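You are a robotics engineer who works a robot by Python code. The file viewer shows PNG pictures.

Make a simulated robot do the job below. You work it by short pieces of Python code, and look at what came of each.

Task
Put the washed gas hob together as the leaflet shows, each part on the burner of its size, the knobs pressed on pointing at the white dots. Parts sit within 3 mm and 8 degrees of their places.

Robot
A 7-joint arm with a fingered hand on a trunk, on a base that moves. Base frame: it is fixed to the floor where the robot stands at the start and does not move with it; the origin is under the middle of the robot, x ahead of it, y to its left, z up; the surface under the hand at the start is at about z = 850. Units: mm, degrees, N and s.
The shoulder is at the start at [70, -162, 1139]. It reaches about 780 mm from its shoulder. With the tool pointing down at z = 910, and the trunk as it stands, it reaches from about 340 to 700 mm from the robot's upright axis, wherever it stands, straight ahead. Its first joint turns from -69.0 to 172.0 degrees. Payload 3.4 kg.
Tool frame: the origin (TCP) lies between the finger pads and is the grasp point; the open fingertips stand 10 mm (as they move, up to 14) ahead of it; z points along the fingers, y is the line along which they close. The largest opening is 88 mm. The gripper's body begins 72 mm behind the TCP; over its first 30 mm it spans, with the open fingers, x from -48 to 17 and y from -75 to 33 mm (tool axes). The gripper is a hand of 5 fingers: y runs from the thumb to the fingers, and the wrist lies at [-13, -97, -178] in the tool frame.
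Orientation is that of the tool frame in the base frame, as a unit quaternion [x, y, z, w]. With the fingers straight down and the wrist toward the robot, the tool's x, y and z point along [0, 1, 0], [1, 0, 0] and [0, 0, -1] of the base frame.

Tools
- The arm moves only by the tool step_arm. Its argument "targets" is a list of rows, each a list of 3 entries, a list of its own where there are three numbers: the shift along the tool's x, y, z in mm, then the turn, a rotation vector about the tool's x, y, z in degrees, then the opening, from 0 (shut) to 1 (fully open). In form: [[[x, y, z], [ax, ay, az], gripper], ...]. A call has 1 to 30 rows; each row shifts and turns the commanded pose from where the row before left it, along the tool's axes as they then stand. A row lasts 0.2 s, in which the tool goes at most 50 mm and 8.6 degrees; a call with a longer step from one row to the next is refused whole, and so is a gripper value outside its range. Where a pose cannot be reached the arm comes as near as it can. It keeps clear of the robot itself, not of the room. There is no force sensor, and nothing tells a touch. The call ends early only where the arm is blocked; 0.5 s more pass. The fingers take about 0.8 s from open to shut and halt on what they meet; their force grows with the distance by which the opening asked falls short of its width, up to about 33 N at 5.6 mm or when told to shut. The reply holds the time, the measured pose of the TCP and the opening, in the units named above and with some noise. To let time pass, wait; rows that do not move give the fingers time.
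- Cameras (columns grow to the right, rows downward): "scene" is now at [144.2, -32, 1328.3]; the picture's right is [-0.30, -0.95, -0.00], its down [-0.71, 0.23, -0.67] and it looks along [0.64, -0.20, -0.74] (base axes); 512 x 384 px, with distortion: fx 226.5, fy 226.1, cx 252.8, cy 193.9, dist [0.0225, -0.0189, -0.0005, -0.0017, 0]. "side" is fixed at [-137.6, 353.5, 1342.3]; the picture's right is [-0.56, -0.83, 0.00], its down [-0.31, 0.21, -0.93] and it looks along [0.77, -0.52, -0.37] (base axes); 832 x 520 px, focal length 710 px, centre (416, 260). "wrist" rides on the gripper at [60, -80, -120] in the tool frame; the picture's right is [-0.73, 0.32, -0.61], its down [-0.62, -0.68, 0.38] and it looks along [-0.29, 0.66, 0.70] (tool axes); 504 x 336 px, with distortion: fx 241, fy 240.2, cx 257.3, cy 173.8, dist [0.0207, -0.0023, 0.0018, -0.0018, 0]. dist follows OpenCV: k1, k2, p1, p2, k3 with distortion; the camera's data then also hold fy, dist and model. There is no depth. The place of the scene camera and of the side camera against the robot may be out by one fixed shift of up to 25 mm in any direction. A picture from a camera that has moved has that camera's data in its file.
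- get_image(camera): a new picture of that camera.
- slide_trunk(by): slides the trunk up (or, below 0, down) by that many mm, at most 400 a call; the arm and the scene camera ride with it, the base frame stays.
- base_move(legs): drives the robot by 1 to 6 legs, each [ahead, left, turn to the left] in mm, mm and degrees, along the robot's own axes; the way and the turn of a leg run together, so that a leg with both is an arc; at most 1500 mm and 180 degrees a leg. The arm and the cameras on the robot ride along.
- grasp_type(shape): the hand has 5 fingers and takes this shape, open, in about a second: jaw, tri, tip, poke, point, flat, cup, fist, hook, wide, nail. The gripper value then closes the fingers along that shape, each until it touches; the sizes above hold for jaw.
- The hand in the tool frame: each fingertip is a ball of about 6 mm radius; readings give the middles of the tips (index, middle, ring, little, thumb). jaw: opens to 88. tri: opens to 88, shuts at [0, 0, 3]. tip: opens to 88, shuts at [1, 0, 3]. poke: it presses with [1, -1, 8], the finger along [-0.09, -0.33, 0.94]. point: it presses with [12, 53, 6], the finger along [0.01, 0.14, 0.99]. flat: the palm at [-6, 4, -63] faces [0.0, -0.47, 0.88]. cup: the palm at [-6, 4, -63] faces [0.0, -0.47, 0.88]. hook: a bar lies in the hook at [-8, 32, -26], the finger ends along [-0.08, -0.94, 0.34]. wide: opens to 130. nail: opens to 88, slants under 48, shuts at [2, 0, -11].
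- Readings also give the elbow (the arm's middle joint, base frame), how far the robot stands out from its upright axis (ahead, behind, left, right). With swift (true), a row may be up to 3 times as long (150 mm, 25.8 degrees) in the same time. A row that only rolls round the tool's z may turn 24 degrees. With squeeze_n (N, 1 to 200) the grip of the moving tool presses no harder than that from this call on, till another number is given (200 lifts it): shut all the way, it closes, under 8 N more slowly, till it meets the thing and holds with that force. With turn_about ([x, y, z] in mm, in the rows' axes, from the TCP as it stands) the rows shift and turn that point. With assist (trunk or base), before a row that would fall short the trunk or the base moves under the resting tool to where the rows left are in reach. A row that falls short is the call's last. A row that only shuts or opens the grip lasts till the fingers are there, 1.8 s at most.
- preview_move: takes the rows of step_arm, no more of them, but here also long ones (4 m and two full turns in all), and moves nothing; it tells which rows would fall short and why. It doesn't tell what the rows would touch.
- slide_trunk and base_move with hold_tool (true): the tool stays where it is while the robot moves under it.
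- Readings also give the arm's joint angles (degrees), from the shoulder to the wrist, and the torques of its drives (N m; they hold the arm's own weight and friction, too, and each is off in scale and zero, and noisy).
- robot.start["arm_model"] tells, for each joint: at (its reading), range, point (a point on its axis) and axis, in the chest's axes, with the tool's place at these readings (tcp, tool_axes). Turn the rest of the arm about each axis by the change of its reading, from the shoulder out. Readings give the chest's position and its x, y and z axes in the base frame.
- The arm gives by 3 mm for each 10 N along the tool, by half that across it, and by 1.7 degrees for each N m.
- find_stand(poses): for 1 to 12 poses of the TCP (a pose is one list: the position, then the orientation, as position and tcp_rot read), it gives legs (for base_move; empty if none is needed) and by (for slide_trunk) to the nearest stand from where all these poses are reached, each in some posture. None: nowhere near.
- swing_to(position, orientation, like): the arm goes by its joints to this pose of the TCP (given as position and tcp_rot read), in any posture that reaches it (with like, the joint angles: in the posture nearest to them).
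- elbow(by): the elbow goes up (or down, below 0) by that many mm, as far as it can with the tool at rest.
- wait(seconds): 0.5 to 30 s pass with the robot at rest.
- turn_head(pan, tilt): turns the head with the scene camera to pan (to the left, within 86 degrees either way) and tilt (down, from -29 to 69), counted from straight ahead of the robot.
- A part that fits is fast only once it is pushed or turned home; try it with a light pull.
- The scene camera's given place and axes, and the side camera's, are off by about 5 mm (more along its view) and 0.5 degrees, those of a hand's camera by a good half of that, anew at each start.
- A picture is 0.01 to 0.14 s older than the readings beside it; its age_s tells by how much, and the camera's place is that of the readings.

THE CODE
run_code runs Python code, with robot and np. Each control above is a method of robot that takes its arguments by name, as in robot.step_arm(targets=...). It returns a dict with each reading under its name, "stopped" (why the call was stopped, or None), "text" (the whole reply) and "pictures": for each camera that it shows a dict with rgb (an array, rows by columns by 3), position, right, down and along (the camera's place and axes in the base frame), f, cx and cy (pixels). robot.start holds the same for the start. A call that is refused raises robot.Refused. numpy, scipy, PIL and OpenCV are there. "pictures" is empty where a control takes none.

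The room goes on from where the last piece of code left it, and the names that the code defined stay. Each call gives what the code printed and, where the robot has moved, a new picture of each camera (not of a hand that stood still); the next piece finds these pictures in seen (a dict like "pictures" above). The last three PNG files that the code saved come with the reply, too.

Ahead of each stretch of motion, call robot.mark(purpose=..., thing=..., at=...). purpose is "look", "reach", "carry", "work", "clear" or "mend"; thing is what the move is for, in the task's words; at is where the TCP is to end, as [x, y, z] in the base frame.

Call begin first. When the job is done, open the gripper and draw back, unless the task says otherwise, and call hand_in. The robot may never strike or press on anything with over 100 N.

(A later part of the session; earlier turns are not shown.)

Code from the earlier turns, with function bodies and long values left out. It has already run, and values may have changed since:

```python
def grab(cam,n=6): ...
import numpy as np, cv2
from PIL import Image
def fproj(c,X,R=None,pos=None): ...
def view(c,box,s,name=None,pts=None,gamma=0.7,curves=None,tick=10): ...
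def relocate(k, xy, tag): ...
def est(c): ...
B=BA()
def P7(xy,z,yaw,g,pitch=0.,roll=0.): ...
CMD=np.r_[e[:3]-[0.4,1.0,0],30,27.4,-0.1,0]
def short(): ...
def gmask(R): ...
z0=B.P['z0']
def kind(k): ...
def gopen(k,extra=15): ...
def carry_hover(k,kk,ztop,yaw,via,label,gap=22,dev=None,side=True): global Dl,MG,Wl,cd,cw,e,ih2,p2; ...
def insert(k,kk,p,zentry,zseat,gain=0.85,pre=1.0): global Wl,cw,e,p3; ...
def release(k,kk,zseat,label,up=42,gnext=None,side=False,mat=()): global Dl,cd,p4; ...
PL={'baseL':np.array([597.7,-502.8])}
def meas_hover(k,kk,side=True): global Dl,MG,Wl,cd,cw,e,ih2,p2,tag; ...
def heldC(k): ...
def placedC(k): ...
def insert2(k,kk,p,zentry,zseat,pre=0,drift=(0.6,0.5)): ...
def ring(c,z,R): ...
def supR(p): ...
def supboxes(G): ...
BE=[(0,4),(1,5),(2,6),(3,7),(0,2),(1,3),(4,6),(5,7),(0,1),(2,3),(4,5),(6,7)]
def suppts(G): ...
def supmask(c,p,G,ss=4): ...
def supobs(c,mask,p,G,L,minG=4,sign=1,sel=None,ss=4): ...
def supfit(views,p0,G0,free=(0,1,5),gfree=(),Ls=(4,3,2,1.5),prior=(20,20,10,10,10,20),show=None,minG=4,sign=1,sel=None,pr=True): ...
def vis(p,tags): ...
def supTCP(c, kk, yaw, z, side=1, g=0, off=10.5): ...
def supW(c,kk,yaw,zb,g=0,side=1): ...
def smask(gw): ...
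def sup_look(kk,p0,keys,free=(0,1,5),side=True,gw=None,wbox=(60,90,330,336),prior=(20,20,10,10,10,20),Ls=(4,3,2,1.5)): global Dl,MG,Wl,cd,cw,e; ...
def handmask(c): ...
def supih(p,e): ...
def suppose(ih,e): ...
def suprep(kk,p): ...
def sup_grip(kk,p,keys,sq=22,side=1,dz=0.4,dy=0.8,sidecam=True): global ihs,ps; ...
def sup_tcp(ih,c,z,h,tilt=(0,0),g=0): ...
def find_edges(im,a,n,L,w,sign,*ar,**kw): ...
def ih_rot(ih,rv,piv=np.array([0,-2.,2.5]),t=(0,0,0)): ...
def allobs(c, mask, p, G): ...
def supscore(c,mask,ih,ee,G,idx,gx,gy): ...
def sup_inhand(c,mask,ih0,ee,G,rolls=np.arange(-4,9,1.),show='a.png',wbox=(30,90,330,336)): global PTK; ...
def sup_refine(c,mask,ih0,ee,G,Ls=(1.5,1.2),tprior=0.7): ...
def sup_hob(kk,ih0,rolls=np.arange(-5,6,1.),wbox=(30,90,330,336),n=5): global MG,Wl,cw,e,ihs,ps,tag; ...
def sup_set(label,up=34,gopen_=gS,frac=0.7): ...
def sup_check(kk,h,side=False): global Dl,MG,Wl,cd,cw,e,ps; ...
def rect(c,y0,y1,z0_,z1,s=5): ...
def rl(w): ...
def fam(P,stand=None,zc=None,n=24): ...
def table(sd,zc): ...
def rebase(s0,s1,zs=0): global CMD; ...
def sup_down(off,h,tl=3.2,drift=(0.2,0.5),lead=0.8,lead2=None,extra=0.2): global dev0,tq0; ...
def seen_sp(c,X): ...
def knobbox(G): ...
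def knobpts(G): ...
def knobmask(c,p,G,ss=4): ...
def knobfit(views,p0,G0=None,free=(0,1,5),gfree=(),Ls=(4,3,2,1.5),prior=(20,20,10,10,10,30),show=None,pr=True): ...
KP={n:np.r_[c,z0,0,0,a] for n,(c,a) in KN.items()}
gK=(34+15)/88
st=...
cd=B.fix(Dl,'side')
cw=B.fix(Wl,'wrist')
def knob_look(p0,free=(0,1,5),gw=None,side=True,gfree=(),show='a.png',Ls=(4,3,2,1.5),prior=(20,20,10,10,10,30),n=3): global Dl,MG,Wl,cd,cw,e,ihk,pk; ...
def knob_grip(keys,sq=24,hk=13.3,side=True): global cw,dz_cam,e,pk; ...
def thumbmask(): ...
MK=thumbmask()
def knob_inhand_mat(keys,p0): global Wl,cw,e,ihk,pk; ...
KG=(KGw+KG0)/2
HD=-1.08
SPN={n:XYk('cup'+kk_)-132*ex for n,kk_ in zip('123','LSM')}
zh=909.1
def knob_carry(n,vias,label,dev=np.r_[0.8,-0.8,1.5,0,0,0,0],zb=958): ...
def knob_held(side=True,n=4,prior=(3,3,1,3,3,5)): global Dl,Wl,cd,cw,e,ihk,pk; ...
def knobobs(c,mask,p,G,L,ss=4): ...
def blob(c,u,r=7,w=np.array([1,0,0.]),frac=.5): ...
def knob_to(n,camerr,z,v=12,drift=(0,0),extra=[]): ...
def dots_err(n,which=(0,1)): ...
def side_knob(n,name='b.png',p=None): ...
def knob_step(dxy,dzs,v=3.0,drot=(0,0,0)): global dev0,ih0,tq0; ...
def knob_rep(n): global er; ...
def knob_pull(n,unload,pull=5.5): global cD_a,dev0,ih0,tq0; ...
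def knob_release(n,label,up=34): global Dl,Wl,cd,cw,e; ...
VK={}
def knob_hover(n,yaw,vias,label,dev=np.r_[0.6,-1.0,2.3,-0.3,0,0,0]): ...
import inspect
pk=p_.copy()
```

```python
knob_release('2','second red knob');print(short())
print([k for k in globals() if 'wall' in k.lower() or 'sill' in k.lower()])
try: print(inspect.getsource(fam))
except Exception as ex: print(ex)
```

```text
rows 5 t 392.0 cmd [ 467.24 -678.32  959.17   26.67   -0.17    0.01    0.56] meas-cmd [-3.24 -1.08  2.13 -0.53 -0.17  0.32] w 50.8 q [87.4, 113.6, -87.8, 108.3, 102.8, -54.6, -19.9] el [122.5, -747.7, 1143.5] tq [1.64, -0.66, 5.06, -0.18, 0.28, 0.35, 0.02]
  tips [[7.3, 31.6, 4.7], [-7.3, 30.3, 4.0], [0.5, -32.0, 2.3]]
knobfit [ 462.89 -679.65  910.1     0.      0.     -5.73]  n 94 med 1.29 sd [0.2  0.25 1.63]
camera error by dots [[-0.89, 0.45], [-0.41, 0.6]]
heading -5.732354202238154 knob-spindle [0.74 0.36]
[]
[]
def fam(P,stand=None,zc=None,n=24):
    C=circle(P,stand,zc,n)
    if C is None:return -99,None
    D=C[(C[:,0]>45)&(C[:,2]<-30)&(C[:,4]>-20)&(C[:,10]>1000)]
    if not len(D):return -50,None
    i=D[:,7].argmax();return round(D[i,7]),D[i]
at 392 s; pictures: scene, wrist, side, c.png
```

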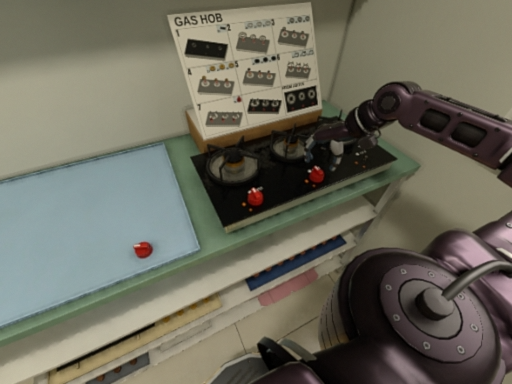

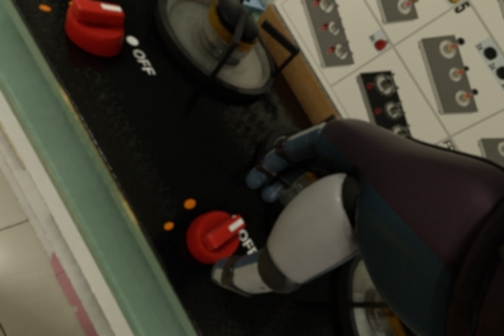

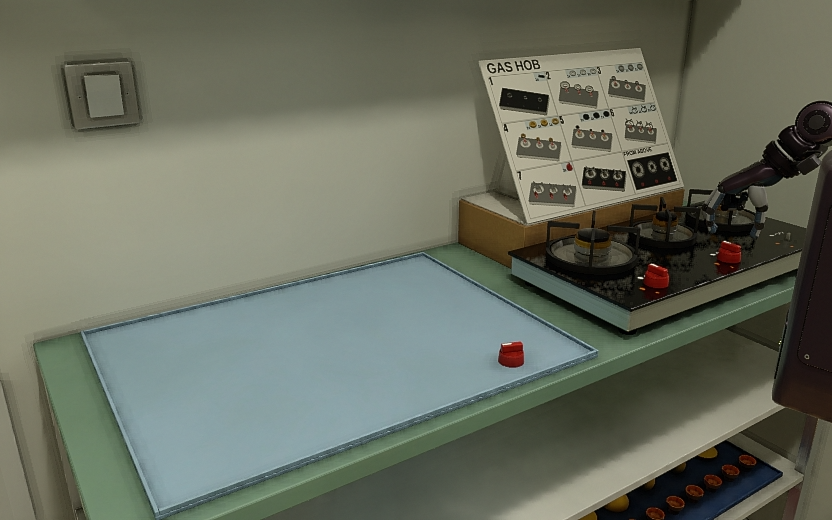

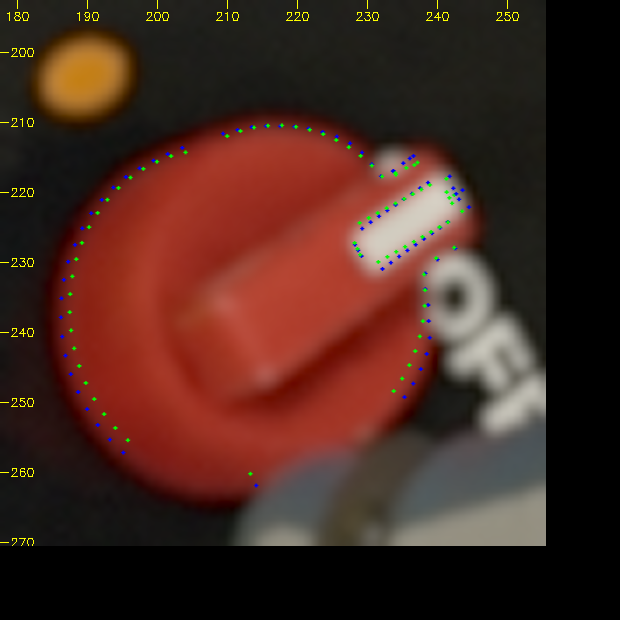

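```python
print(KG)
def topview(c,ctr,z,name=None,S=14,R=36,gamma=0.7):
    import cv2
    g=(np.arange(2*R*S)+.5)/S-R
    X,Y=np.meshgrid(-g,-g,indexing='ij')   # up = +x, left = +y
    P=np.c_[ctr[0]+X.ravel(),ctr[1]+Y.ravel(),np.full(X.size,z)]
    u=fproj(c,P).reshape(2*R*S,2*R*S,2).astype(np.float32)
    im=cv2.remap(np.asarray(c['rgb']).astype(np.float32),u[...,0],u[...,1],cv2.INTER_CUBIC)
    im=(255*np.clip(im/255,0,1)**gamma).astype(np.uint8)
    return im
im=topview(cw,SPN['2'],zh+1+26,R=25,S=18)
import cv2
h=im.shape[0]//2
for dy in(-4.5,0,4.5):
    a=np.radians(HD);p=np.array([[-25,dy],[25,dy]])@np.array([[np.cos(a),np.sin(a)],[-np.sin(a),np.cos(a)]])
    q=[(int(h-y*18),int(h-x*18)) for x,y in p];cv2.line(im,q[0],q[1],(0,255,0),1)
im1=topview(VK['1'][0],SPN['1'],zh+1+26,R=25,S=18)
for dy in(-4.5,0,4.5):
    a=np.radians(HD);p=np.array([[-25,dy],[25,dy]])@np.array([[np.cos(a),np.sin(a)],[-np.sin(a),np.cos(a)]])
    q=[(int(h-y*18),int(h-x*18)) for x,y in p];cv2.line(im1,q[0],q[1],(0,255,0),1)
Image.fromarray(np.hstack([im1,im])).save('a.png')
```

```text
[17.26 15.82 15.29 14.47  4.63 26.1   1.11 13.76  2.1 ]
at 392 s; pictures: a.png
```

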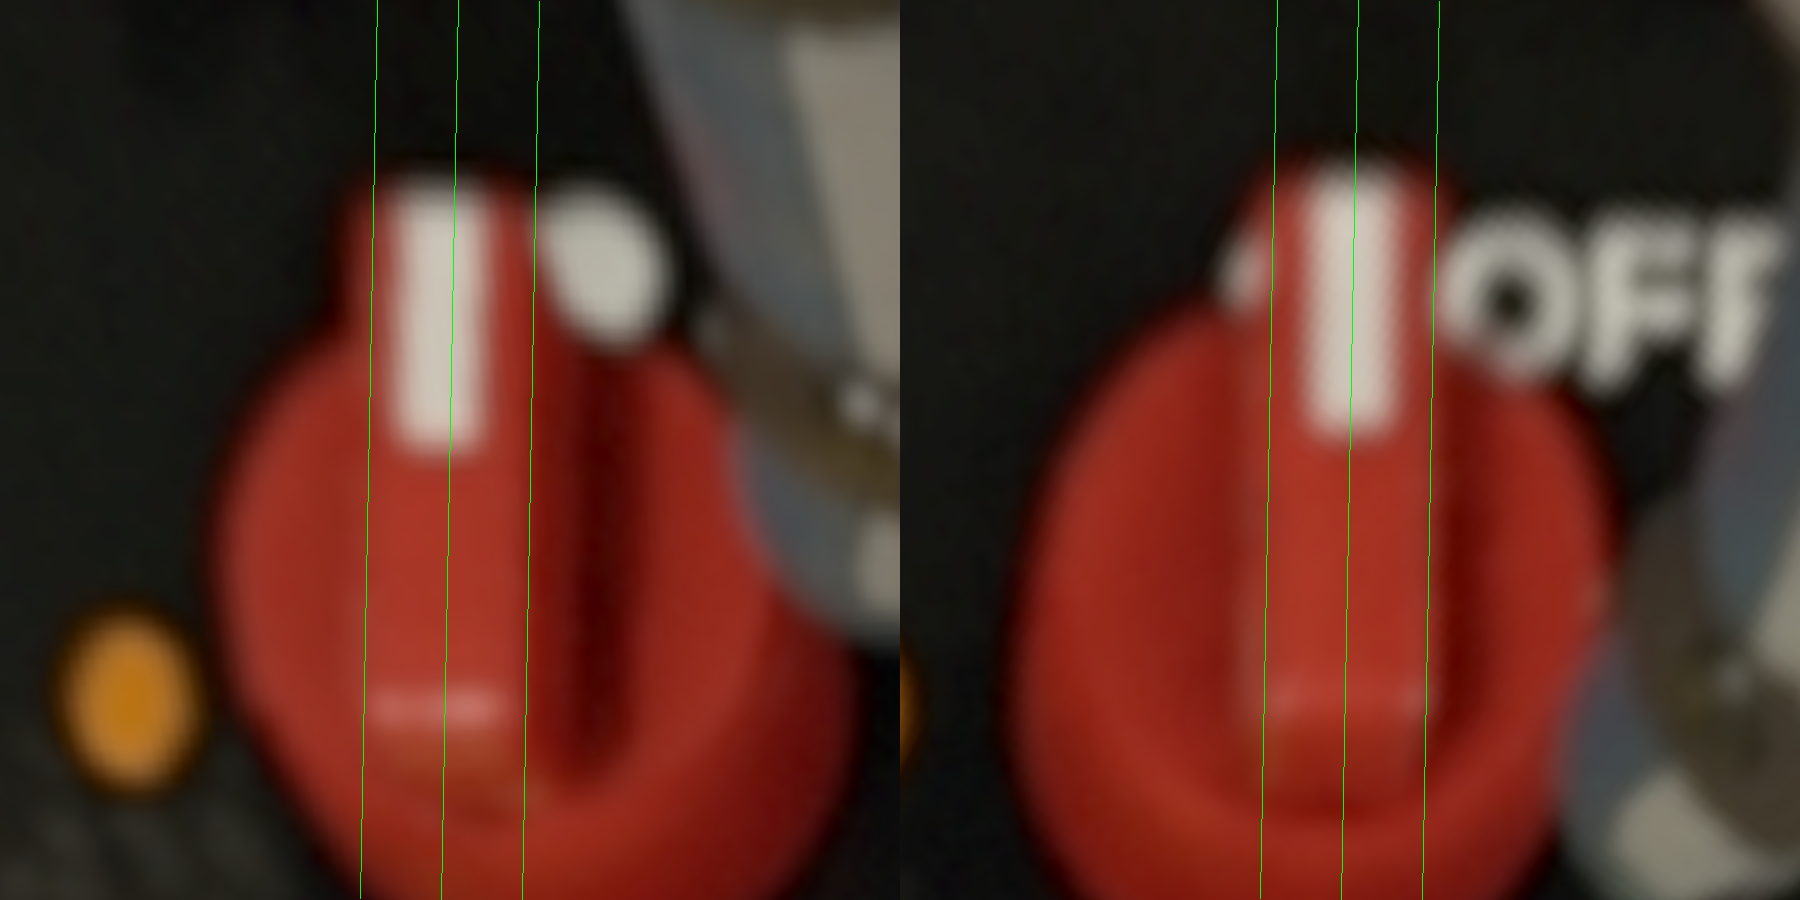

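```python
PL['knob2'][5]=-1.2
for y_ in(-20,-12,-7,0,5):print(y_,fam(P7(SPN['3'],923,y_,0))[0],fam(P7(SPN['3'],972,y_,0))[0],'pick',y_+67,fam(P7(KP['2'][:2],869,y_+67,0))[0])
ok=knob_hover('2',60,[(P7((466,-620),970,31,gK),35),(P7((468,-500),970,41,gK),48),(P7((476,-350),955,52,gK),45)],'third red knob')
```

```text
-20 33 31 pick 47 22
-12 34 32 pick 55 24
-7 34 32 pick 60 25
0 36 33 pick 67 27
5 35 32 pick 72 29
18 rows; k 1 | every row is in reach
fingertips at the last pose, as now bent (base frame): [[489.0, -196.0, 865.0], [502.0, -205.0, 865.0], [496.0, -243.0, 917.0], [504.0, -249.0, 921.0], [465.0, -255.0, 866.0]]
rows 16 t 396.4 cmd [ 481.4  -226.8   899.65   60.3     0.      0.      0.56] meas-cmd [-0.9   0.4   0.75 -0.57 -0.01  0.47] w 50.8 q [81.4, 46.6, -91.4, 120.8, 59.7, -55.2, 37.6] el [413.6, -573.4, 1101.5] tq [10.27, 0.53, 4.41, 0.77, -0.21, 0.41, 0.03]
  tips [[7.3, 31.6, 4.7], [-7.3, 30.3, 4.0], [0.5, -32.0, 2.3]]
[]
knobfit [ 483.72 -230.93  855.95    0.      0.     65.98]  n 176 med 1.28 sd [0.13 0.16 1.08]
dev [ 1.79 -2.14  0.98 -0.58 -0.05  0.39] in tool [-1.76 -1.41 44.67] rel pitch/roll [-0.1  0.4] rel yaw 6.3
tips r,h [[34.2, 40.0], [32.3, 40.6], [30.6, 42.4]]
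at 396 s; pictures: scene, wrist, side, a.png
```

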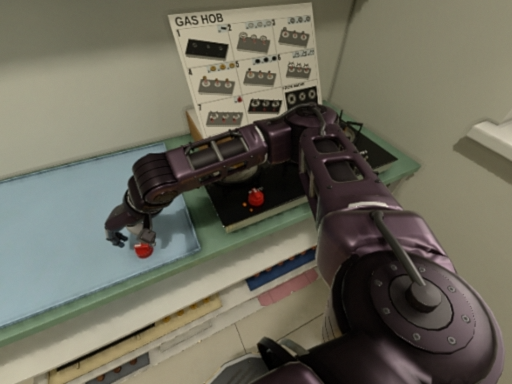

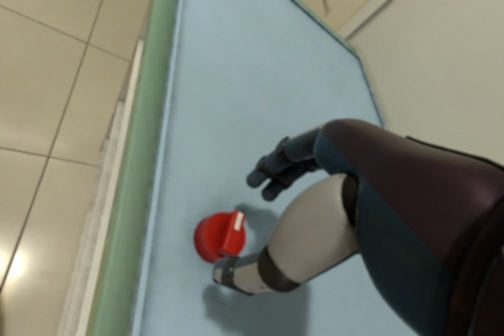

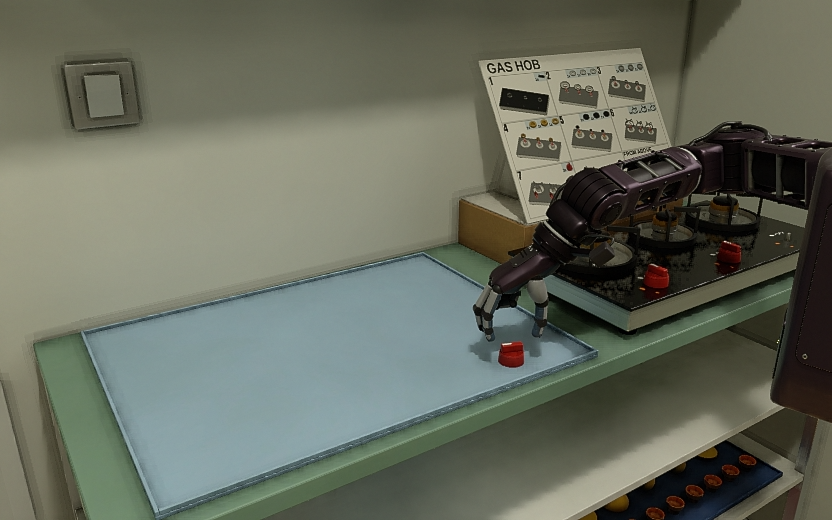

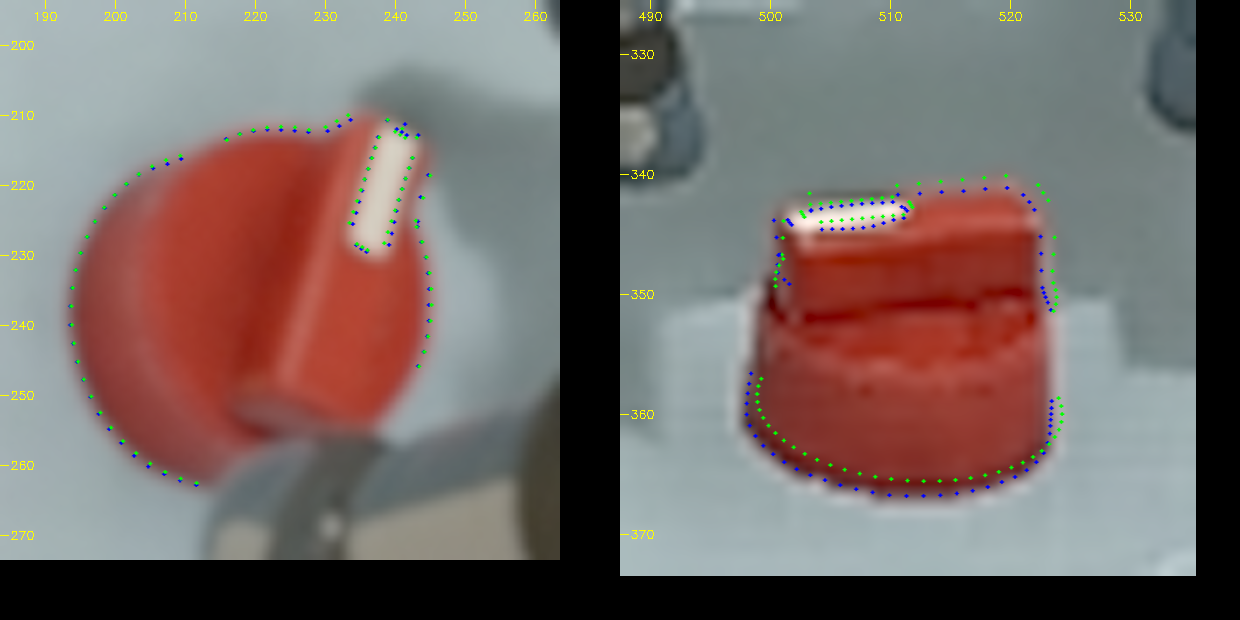

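```python
knob_grip(['knob2']);print(short())
```

```text
B dev [ 0.87 -0.32  1.57 -0.52  0.01  0.45] raw [ 1.79 -2.14  0.98 -0.58 -0.05  0.39]
knobfit [ 483.12 -229.04  855.95    0.      0.     65.47]  n 90 med 0.32 sd [0.13 0.13 1.15]
rows 6 t 399.3 cmd [ 482.76 -227.85  868.07   60.52   -0.01   -0.45    0.  ] meas-cmd [-2.66  0.05  2.23 -0.32 -0.02  0.56] w 22.1 q [77.1, 46.3, -92.7, 119.4, 54.7, -52.7, 37.3] el [411.6, -577.7, 1085.9] tq [10.55, 0.07, 4.67, 1.02, -0.12, 0.33, 0.06]
  tips [[8.1, 15.1, 3.0], [-6.9, 16.0, 4.2], [-0.8, -23.2, 2.5]]
knobfit [ 479.45 -231.82  855.95    0.      0.     61.53]  n 107 med 0.38 sd [0.14 0.2  2.42]
dev [-1.27 -0.56  1.56 -0.25  0.04  0.46] in tool [ 0.07 -3.98 13.68] rel pitch/roll [0. 0.] rel yaw 1.3
tips r,h [[20.7, 10.7], [21.2, 9.5], [19.2, 11.2]]
[]
at 399 s; pictures: scene, wrist, side, a.png
```

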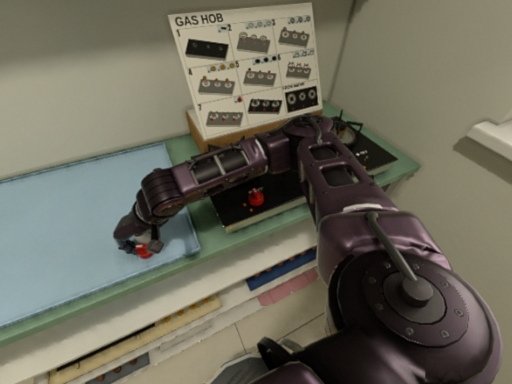

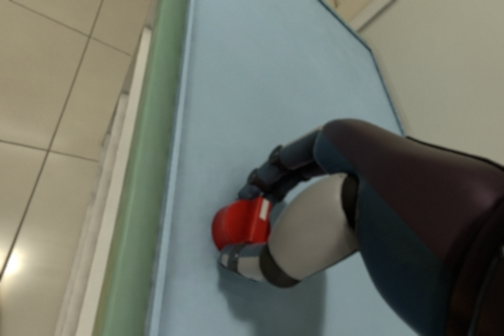

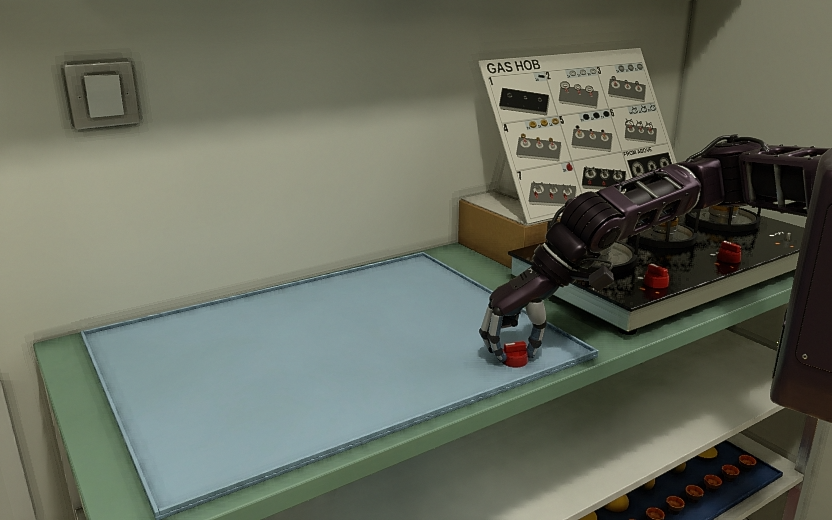

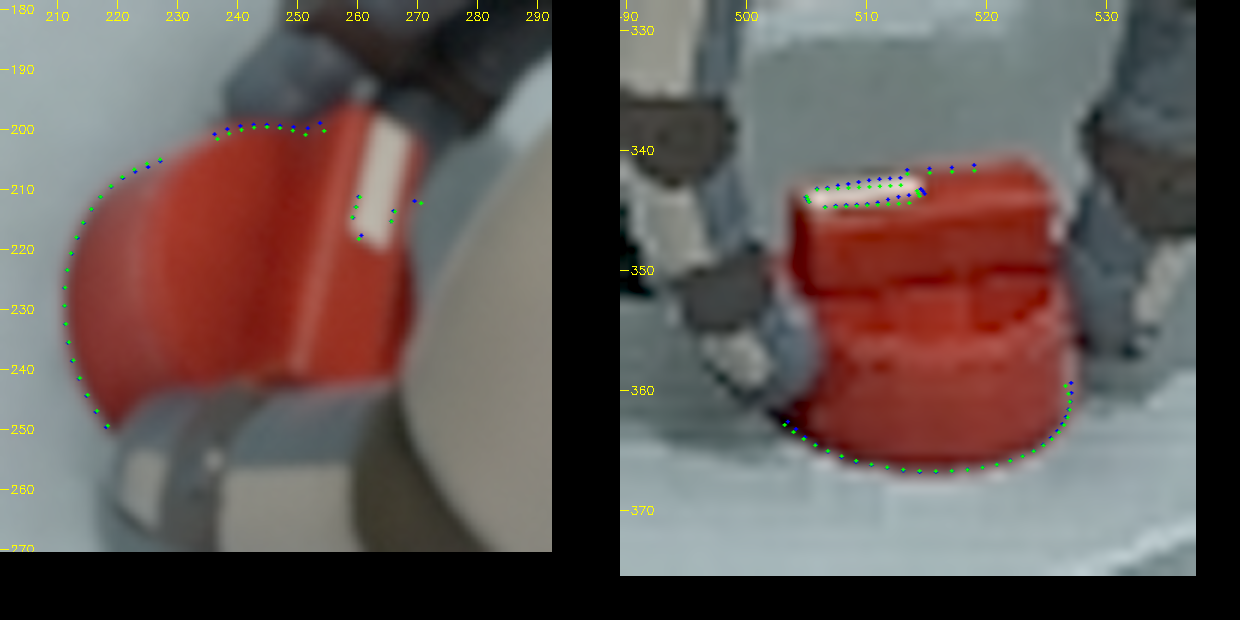

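```python
relocate('knob2',pk[:2],'mat')
p0=pk.copy();p0[5]=65
Wl=grab('wrist',5);cw=B.fix(Wl,'wrist');e=est(Wl);print(e-CMD[:6])
p1,_=knobfit([(cw,MK,.4)],p0,Ls=(3,2,1.5));print(supih(p1,e)[0],p1[5]-e[3])
p_,_=knobfit([(cw,MK,.4),(cd,handmask(cd),.4)],p1,free=range(6),Ls=(2,1.5),prior=(5,5,.5,5,5,10),show=((0,1),'b.png'))
print(supih(p_,e)[0],p_[5]-e[3])
p2,_=knobfit([(cw,MK,.4)],p1,free=range(6),Ls=(2,1.5),prior=(5,5,3,5,5,10))
def toplines(c,ctr,z,hd,name=None):
    im=topview(c,ctr,z,R=25,S=18);h=im.shape[0]//2
    for dy in(-4.5,0,4.5):
        a=np.radians(hd);p=np.array([[-25,dy],[25,dy]])@np.array([[np.cos(a),np.sin(a)],[-np.sin(a),np.cos(a)]])
        q=[(int(h-y*18),int(h-x*18)) for x,y in p];cv2.line(im,q[0],q[1],(0,255,0),1)
    if name:Image.fromarray(im).save(name)
    return im
_=toplines(cw,p_[:2],z0+26.1,p_[5],'a.png')
```

```text
[-1.27 -0.56  1.56 -0.25  0.04  0.46]
knobfit [ 479.77 -231.46  855.95    0.      0.     66.83]  n 79 med 0.5 sd [0.18 0.15 1.3 ]
[-0.03 -3.51 13.68] 6.561265202767132
knobfit [ 479.08 -232.01  856.79   -0.82    0.2    66.38]  n 134 med 0.68 sd [0.29 0.28 0.28 0.83 0.91 1.74]
[ 0.3  -4.32 12.84] 6.1031079952595775
knobfit [ 478.12 -232.8   858.52   -1.09   -0.35   68.09]  n 78 med 0.29 sd [0.47 0.4  0.95 0.87 1.18 1.64]
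at 399 s; pictures: b.png, a.png
```

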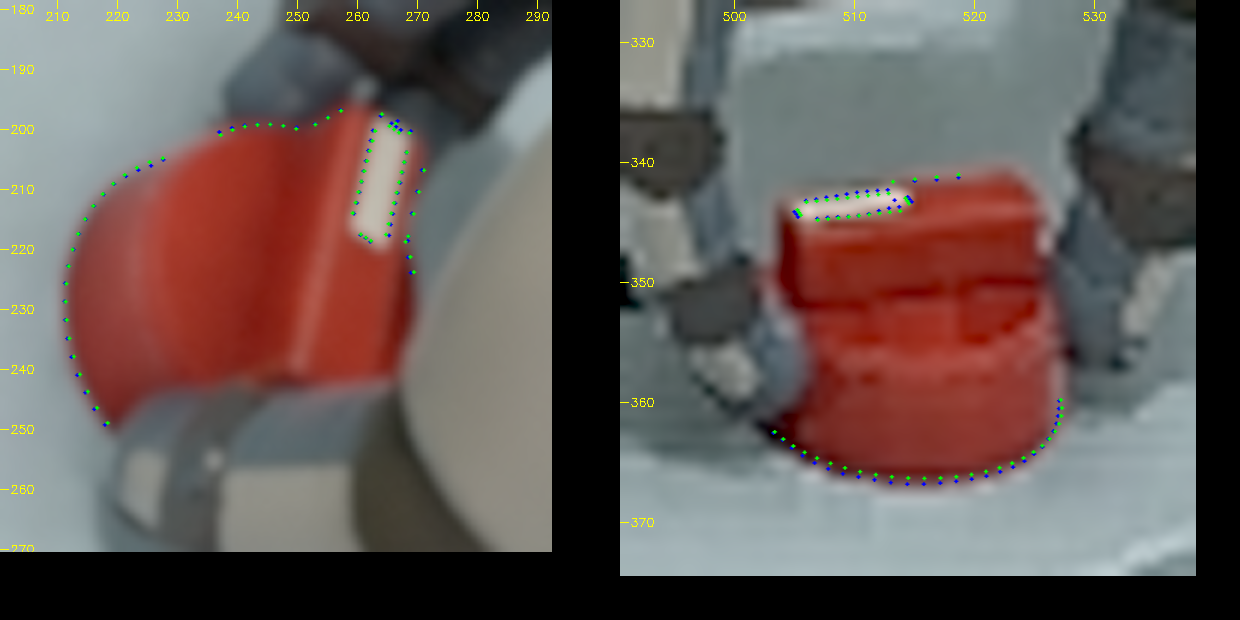

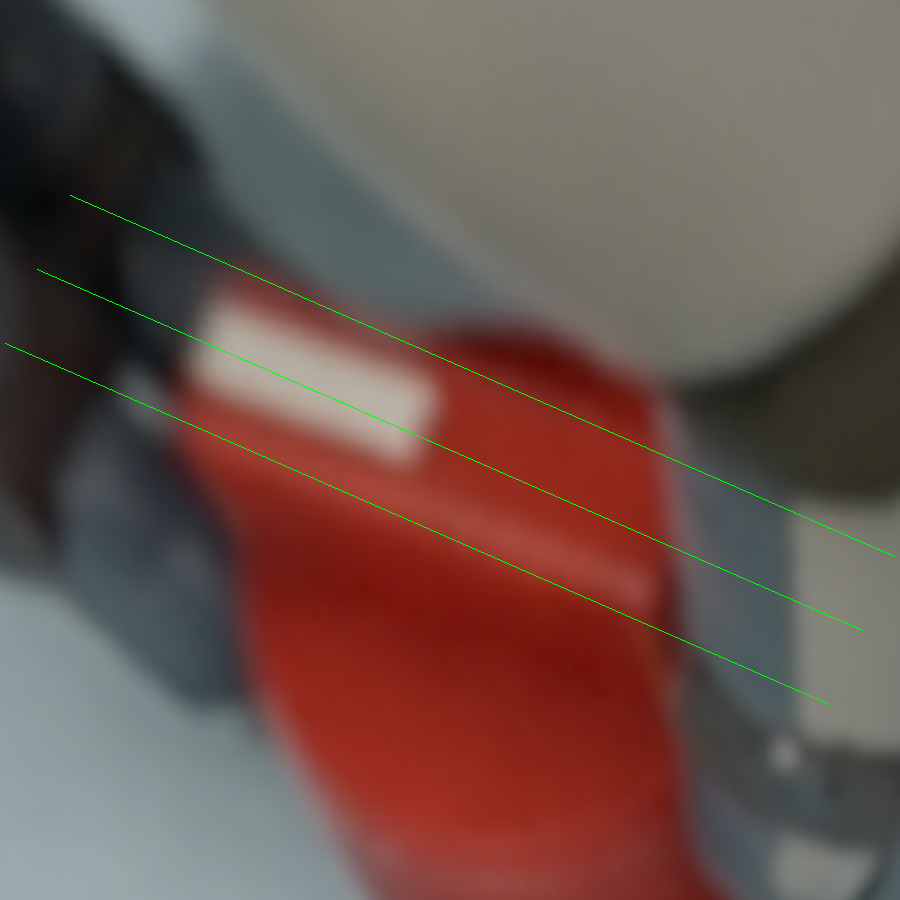

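```python
pk=p_.copy();pk[3:5]=(-0.5,0.1);pk[5]=69.0;ihk=supih(pk,e);ihk_mat3=ihk
ok=knob_carry('3',[(P7((480,-345),960,52,0),40),(P7((470,-500),977,37,0),46),(P7((466,-680),978,14,0),46),(P7((465,-790),976,-2,0),38)],'third red knob',dev=np.r_[-2.5,-1.2,1.0,-0.3,0,0,0])
if ok: knob_held();er=dots_err('3')
```

```text
hover [ 466.23 -850.59  969.88   -9.51    0.52    0.17    0.  ]
24 rows; k 1 | every row is in reach
fingertips at the last pose, as now bent (base frame): [[476.0, -847.0, 912.0], [474.0, -862.0, 911.0], [450.0, -872.0, 965.0], [448.0, -881.0, 970.0], [437.0, -848.0, 912.0]]
rows 20 t 404.6 cmd [ 466.23 -850.59  969.88   -9.51    0.52    0.17    0.  ] meas-cmd [-4.23 -1.71  0.42 -0.31 -0.52 -0.17] w 20.2 q [81.9, 114.2, -83.6, 83.4, 97.6, -52.4, -7.0] el [120.0, -745.5, 1151.6] tq [0.05, 0.85, 4.92, -0.06, 0.08, 0.5, 0.08]
  tips [[6.5, 13.7, 2.2], [-8.4, 15.9, 4.2], [0.2, -23.3, 3.0]]
[]
knobfit [ 456.67 -852.65  957.83    1.86   -3.88   -2.2 ]  n 46 med 0.33 sd [0.66 0.58 3.83 3.44 4.5 ]
dev [-5.34 -2.76  0.79 -0.41 -0.53 -0.07] in tool [-0.05 -4.28 12.84] rel pitch/roll [-3.5 -2.4] rel yaw 7.7
knobfit [ 457.04 -852.38  957.67    1.86   -3.88   -1.88]  n 64 med 0.44 sd [1.07 1.82 0.62 4.98]
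camera error by dots [[-1.31, 0.65], [-0.86, 0.49]]
at 405 s; pictures: scene, wrist, side, a.png, d.png
```

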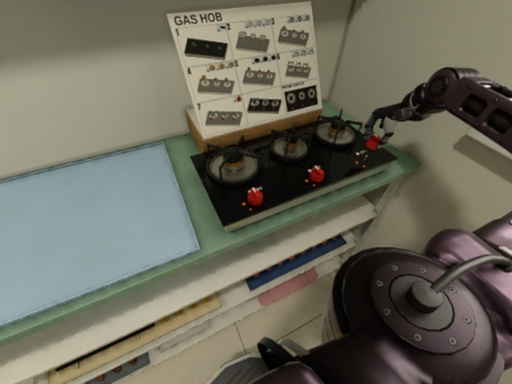

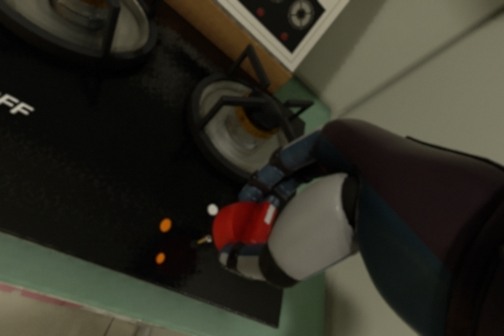

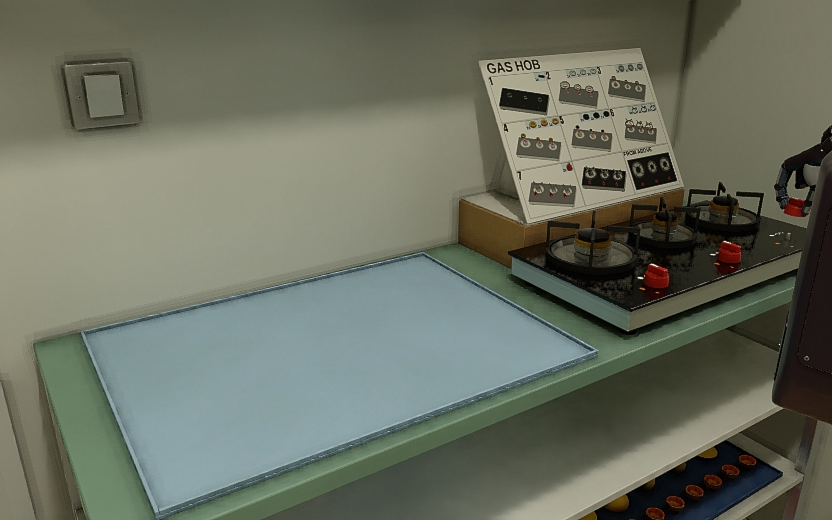

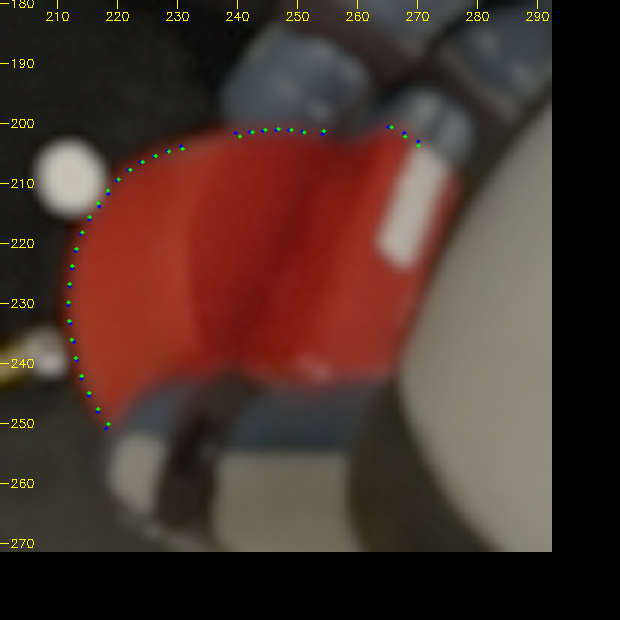

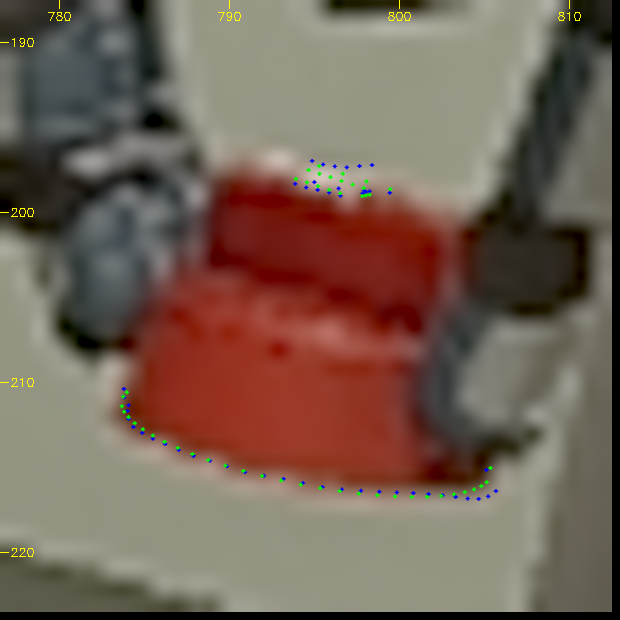

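```python
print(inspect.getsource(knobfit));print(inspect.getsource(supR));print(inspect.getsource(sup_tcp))
res=[]
for a_,b_,h_ in[(0,-8,-3),(4,-8,-3),(4,-4,-5),(6,-10,0)]:
    p0=np.r_[456.7,-852.6,957.8,a_,b_,h_]
    p,_=knobfit([(cw,MK,.4),(cd,handmask(cd),.5)],p0,free=range(6),Ls=(4,3,2,1.5),prior=(3,3,2,10,10,10));res.append(p)
p,_=knobfit([(cw,MK,.4),(cd,handmask(cd),.5)],res[1],free=range(6),Ls=(2,1.5),prior=(3,3,2,10,10,10),show=((0,1),'a.png'))
print(supih(p,e))
```

```text
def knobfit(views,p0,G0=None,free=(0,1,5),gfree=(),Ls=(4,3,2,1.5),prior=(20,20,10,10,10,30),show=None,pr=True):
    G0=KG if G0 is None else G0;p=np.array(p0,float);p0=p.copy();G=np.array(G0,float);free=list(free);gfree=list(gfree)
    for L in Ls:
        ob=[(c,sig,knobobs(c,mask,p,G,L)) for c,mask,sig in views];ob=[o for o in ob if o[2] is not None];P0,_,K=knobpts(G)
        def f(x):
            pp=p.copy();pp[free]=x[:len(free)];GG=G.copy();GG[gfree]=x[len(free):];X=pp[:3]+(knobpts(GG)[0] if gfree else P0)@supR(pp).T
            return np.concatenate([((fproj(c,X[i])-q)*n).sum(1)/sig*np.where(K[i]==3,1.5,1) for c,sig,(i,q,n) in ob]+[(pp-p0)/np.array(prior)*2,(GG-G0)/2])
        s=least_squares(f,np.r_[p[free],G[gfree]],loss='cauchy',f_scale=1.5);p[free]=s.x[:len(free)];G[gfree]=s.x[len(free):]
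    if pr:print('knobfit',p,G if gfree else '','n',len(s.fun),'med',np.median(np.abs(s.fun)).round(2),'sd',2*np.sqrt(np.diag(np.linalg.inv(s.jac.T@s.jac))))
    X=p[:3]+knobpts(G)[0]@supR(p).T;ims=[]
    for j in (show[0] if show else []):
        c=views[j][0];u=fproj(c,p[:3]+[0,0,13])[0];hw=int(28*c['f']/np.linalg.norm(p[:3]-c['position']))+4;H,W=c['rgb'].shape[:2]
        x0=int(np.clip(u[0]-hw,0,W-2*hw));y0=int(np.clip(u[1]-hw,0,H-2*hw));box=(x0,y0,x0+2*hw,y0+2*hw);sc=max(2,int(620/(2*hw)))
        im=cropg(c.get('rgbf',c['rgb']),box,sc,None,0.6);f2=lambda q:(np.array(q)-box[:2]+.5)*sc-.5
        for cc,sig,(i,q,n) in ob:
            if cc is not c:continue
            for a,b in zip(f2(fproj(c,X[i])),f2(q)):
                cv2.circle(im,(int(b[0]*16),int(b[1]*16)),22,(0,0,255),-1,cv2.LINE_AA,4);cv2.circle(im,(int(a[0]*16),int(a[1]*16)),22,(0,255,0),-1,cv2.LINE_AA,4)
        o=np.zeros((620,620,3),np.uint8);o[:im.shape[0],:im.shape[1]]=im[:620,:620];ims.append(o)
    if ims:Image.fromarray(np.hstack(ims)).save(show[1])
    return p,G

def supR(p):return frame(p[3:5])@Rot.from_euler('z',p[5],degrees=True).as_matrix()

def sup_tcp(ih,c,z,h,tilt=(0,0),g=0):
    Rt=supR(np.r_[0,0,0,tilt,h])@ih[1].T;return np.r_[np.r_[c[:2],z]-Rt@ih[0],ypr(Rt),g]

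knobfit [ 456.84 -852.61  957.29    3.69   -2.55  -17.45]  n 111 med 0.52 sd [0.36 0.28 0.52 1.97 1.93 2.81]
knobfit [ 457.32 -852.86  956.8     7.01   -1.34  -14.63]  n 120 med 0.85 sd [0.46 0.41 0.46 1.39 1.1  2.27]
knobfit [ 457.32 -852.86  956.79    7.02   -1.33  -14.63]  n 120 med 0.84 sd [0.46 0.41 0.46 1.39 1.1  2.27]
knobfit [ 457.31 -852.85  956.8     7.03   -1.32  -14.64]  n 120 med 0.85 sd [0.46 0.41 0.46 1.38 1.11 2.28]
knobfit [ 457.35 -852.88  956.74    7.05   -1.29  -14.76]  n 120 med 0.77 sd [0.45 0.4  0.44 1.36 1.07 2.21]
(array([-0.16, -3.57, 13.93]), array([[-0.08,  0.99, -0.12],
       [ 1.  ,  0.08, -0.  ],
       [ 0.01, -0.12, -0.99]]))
at 405 s; pictures: a.png
```

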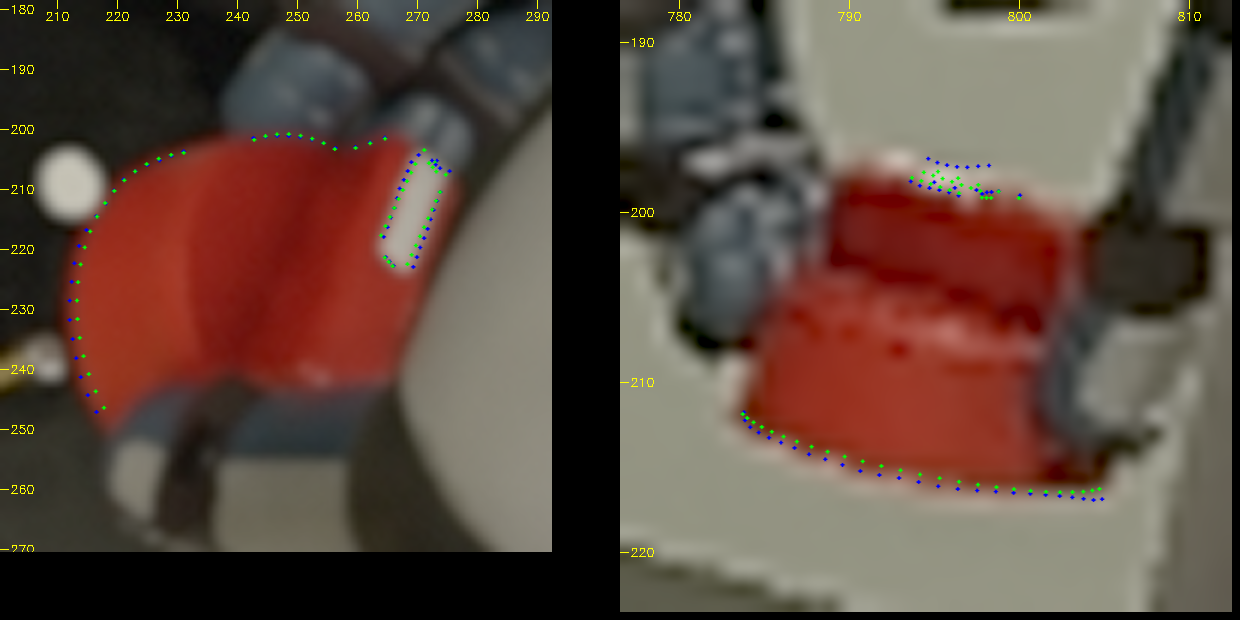

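```python
Wl=grab('wrist',8);cw=B.fix(Wl,'wrist');e=est(Wl);Dl=grab('side',8);cd=B.fix(Dl,'side');print(st['fingertips'],st['gripper_width'])
def knob_curves(p,G=None):
    G=KG if G is None else G;P,_,K=knobpts(G);X=p[:3]+P@supR(p).T
    V=knobbox(G);E=np.vstack([V[a]+np.linspace(0,1,12)[:,None]*(V[b]-V[a]) for a,b in BE[:4]])
    return [X[K==1],X[K==2],p[:3]+E@supR(p).T,X[K==3]]
pw,_=knobfit([(cw,MK,.4)],p,free=range(6),Ls=(2,1.5),prior=(3,3,3,10,10,10))
box=(200,185,290,265)
Image.fromarray(np.hstack([view(cw,box,10,None,gamma=0.55,curves=knob_curves(pw)),view(cw,box,10,None,gamma=0.55)])).save('a.png')
box=(776,188,812,222)
Image.fromarray(np.hstack([view(cd,box,24,None,gamma=0.6,tick=5,curves=knob_curves(p)),view(cd,box,24,None,gamma=0.6,tick=5)])).save('b.png')
Sl=grab('scene',8);cs=B.fix(Sl,'scene');u=fproj(cs,p[:3])[0].astype(int);box=(u[0]-16,u[1]-18,u[0]+16,u[1]+14)
Image.fromarray(np.hstack([view(cs,box,26,None,gamma=0.6,tick=5,curves=knob_curves(p)),view(cs,box,26,None,gamma=0.6,tick=5)])).save('c.png')
```

```text
[[6.5, 13.7, 2.2], [-8.4, 15.9, 4.2], [-22.0, -3.8, -55.8], [-30.6, -4.6, -60.5], [0.2, -23.3, 3.0]] 20.2
knobfit [ 454.43 -850.79  960.99    6.22   -0.69  -11.7 ]  n 74 med 0.32 sd [0.5  0.34 0.79 1.1  0.97 2.08]
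at 405 s; pictures: a.png, b.png, c.png
```

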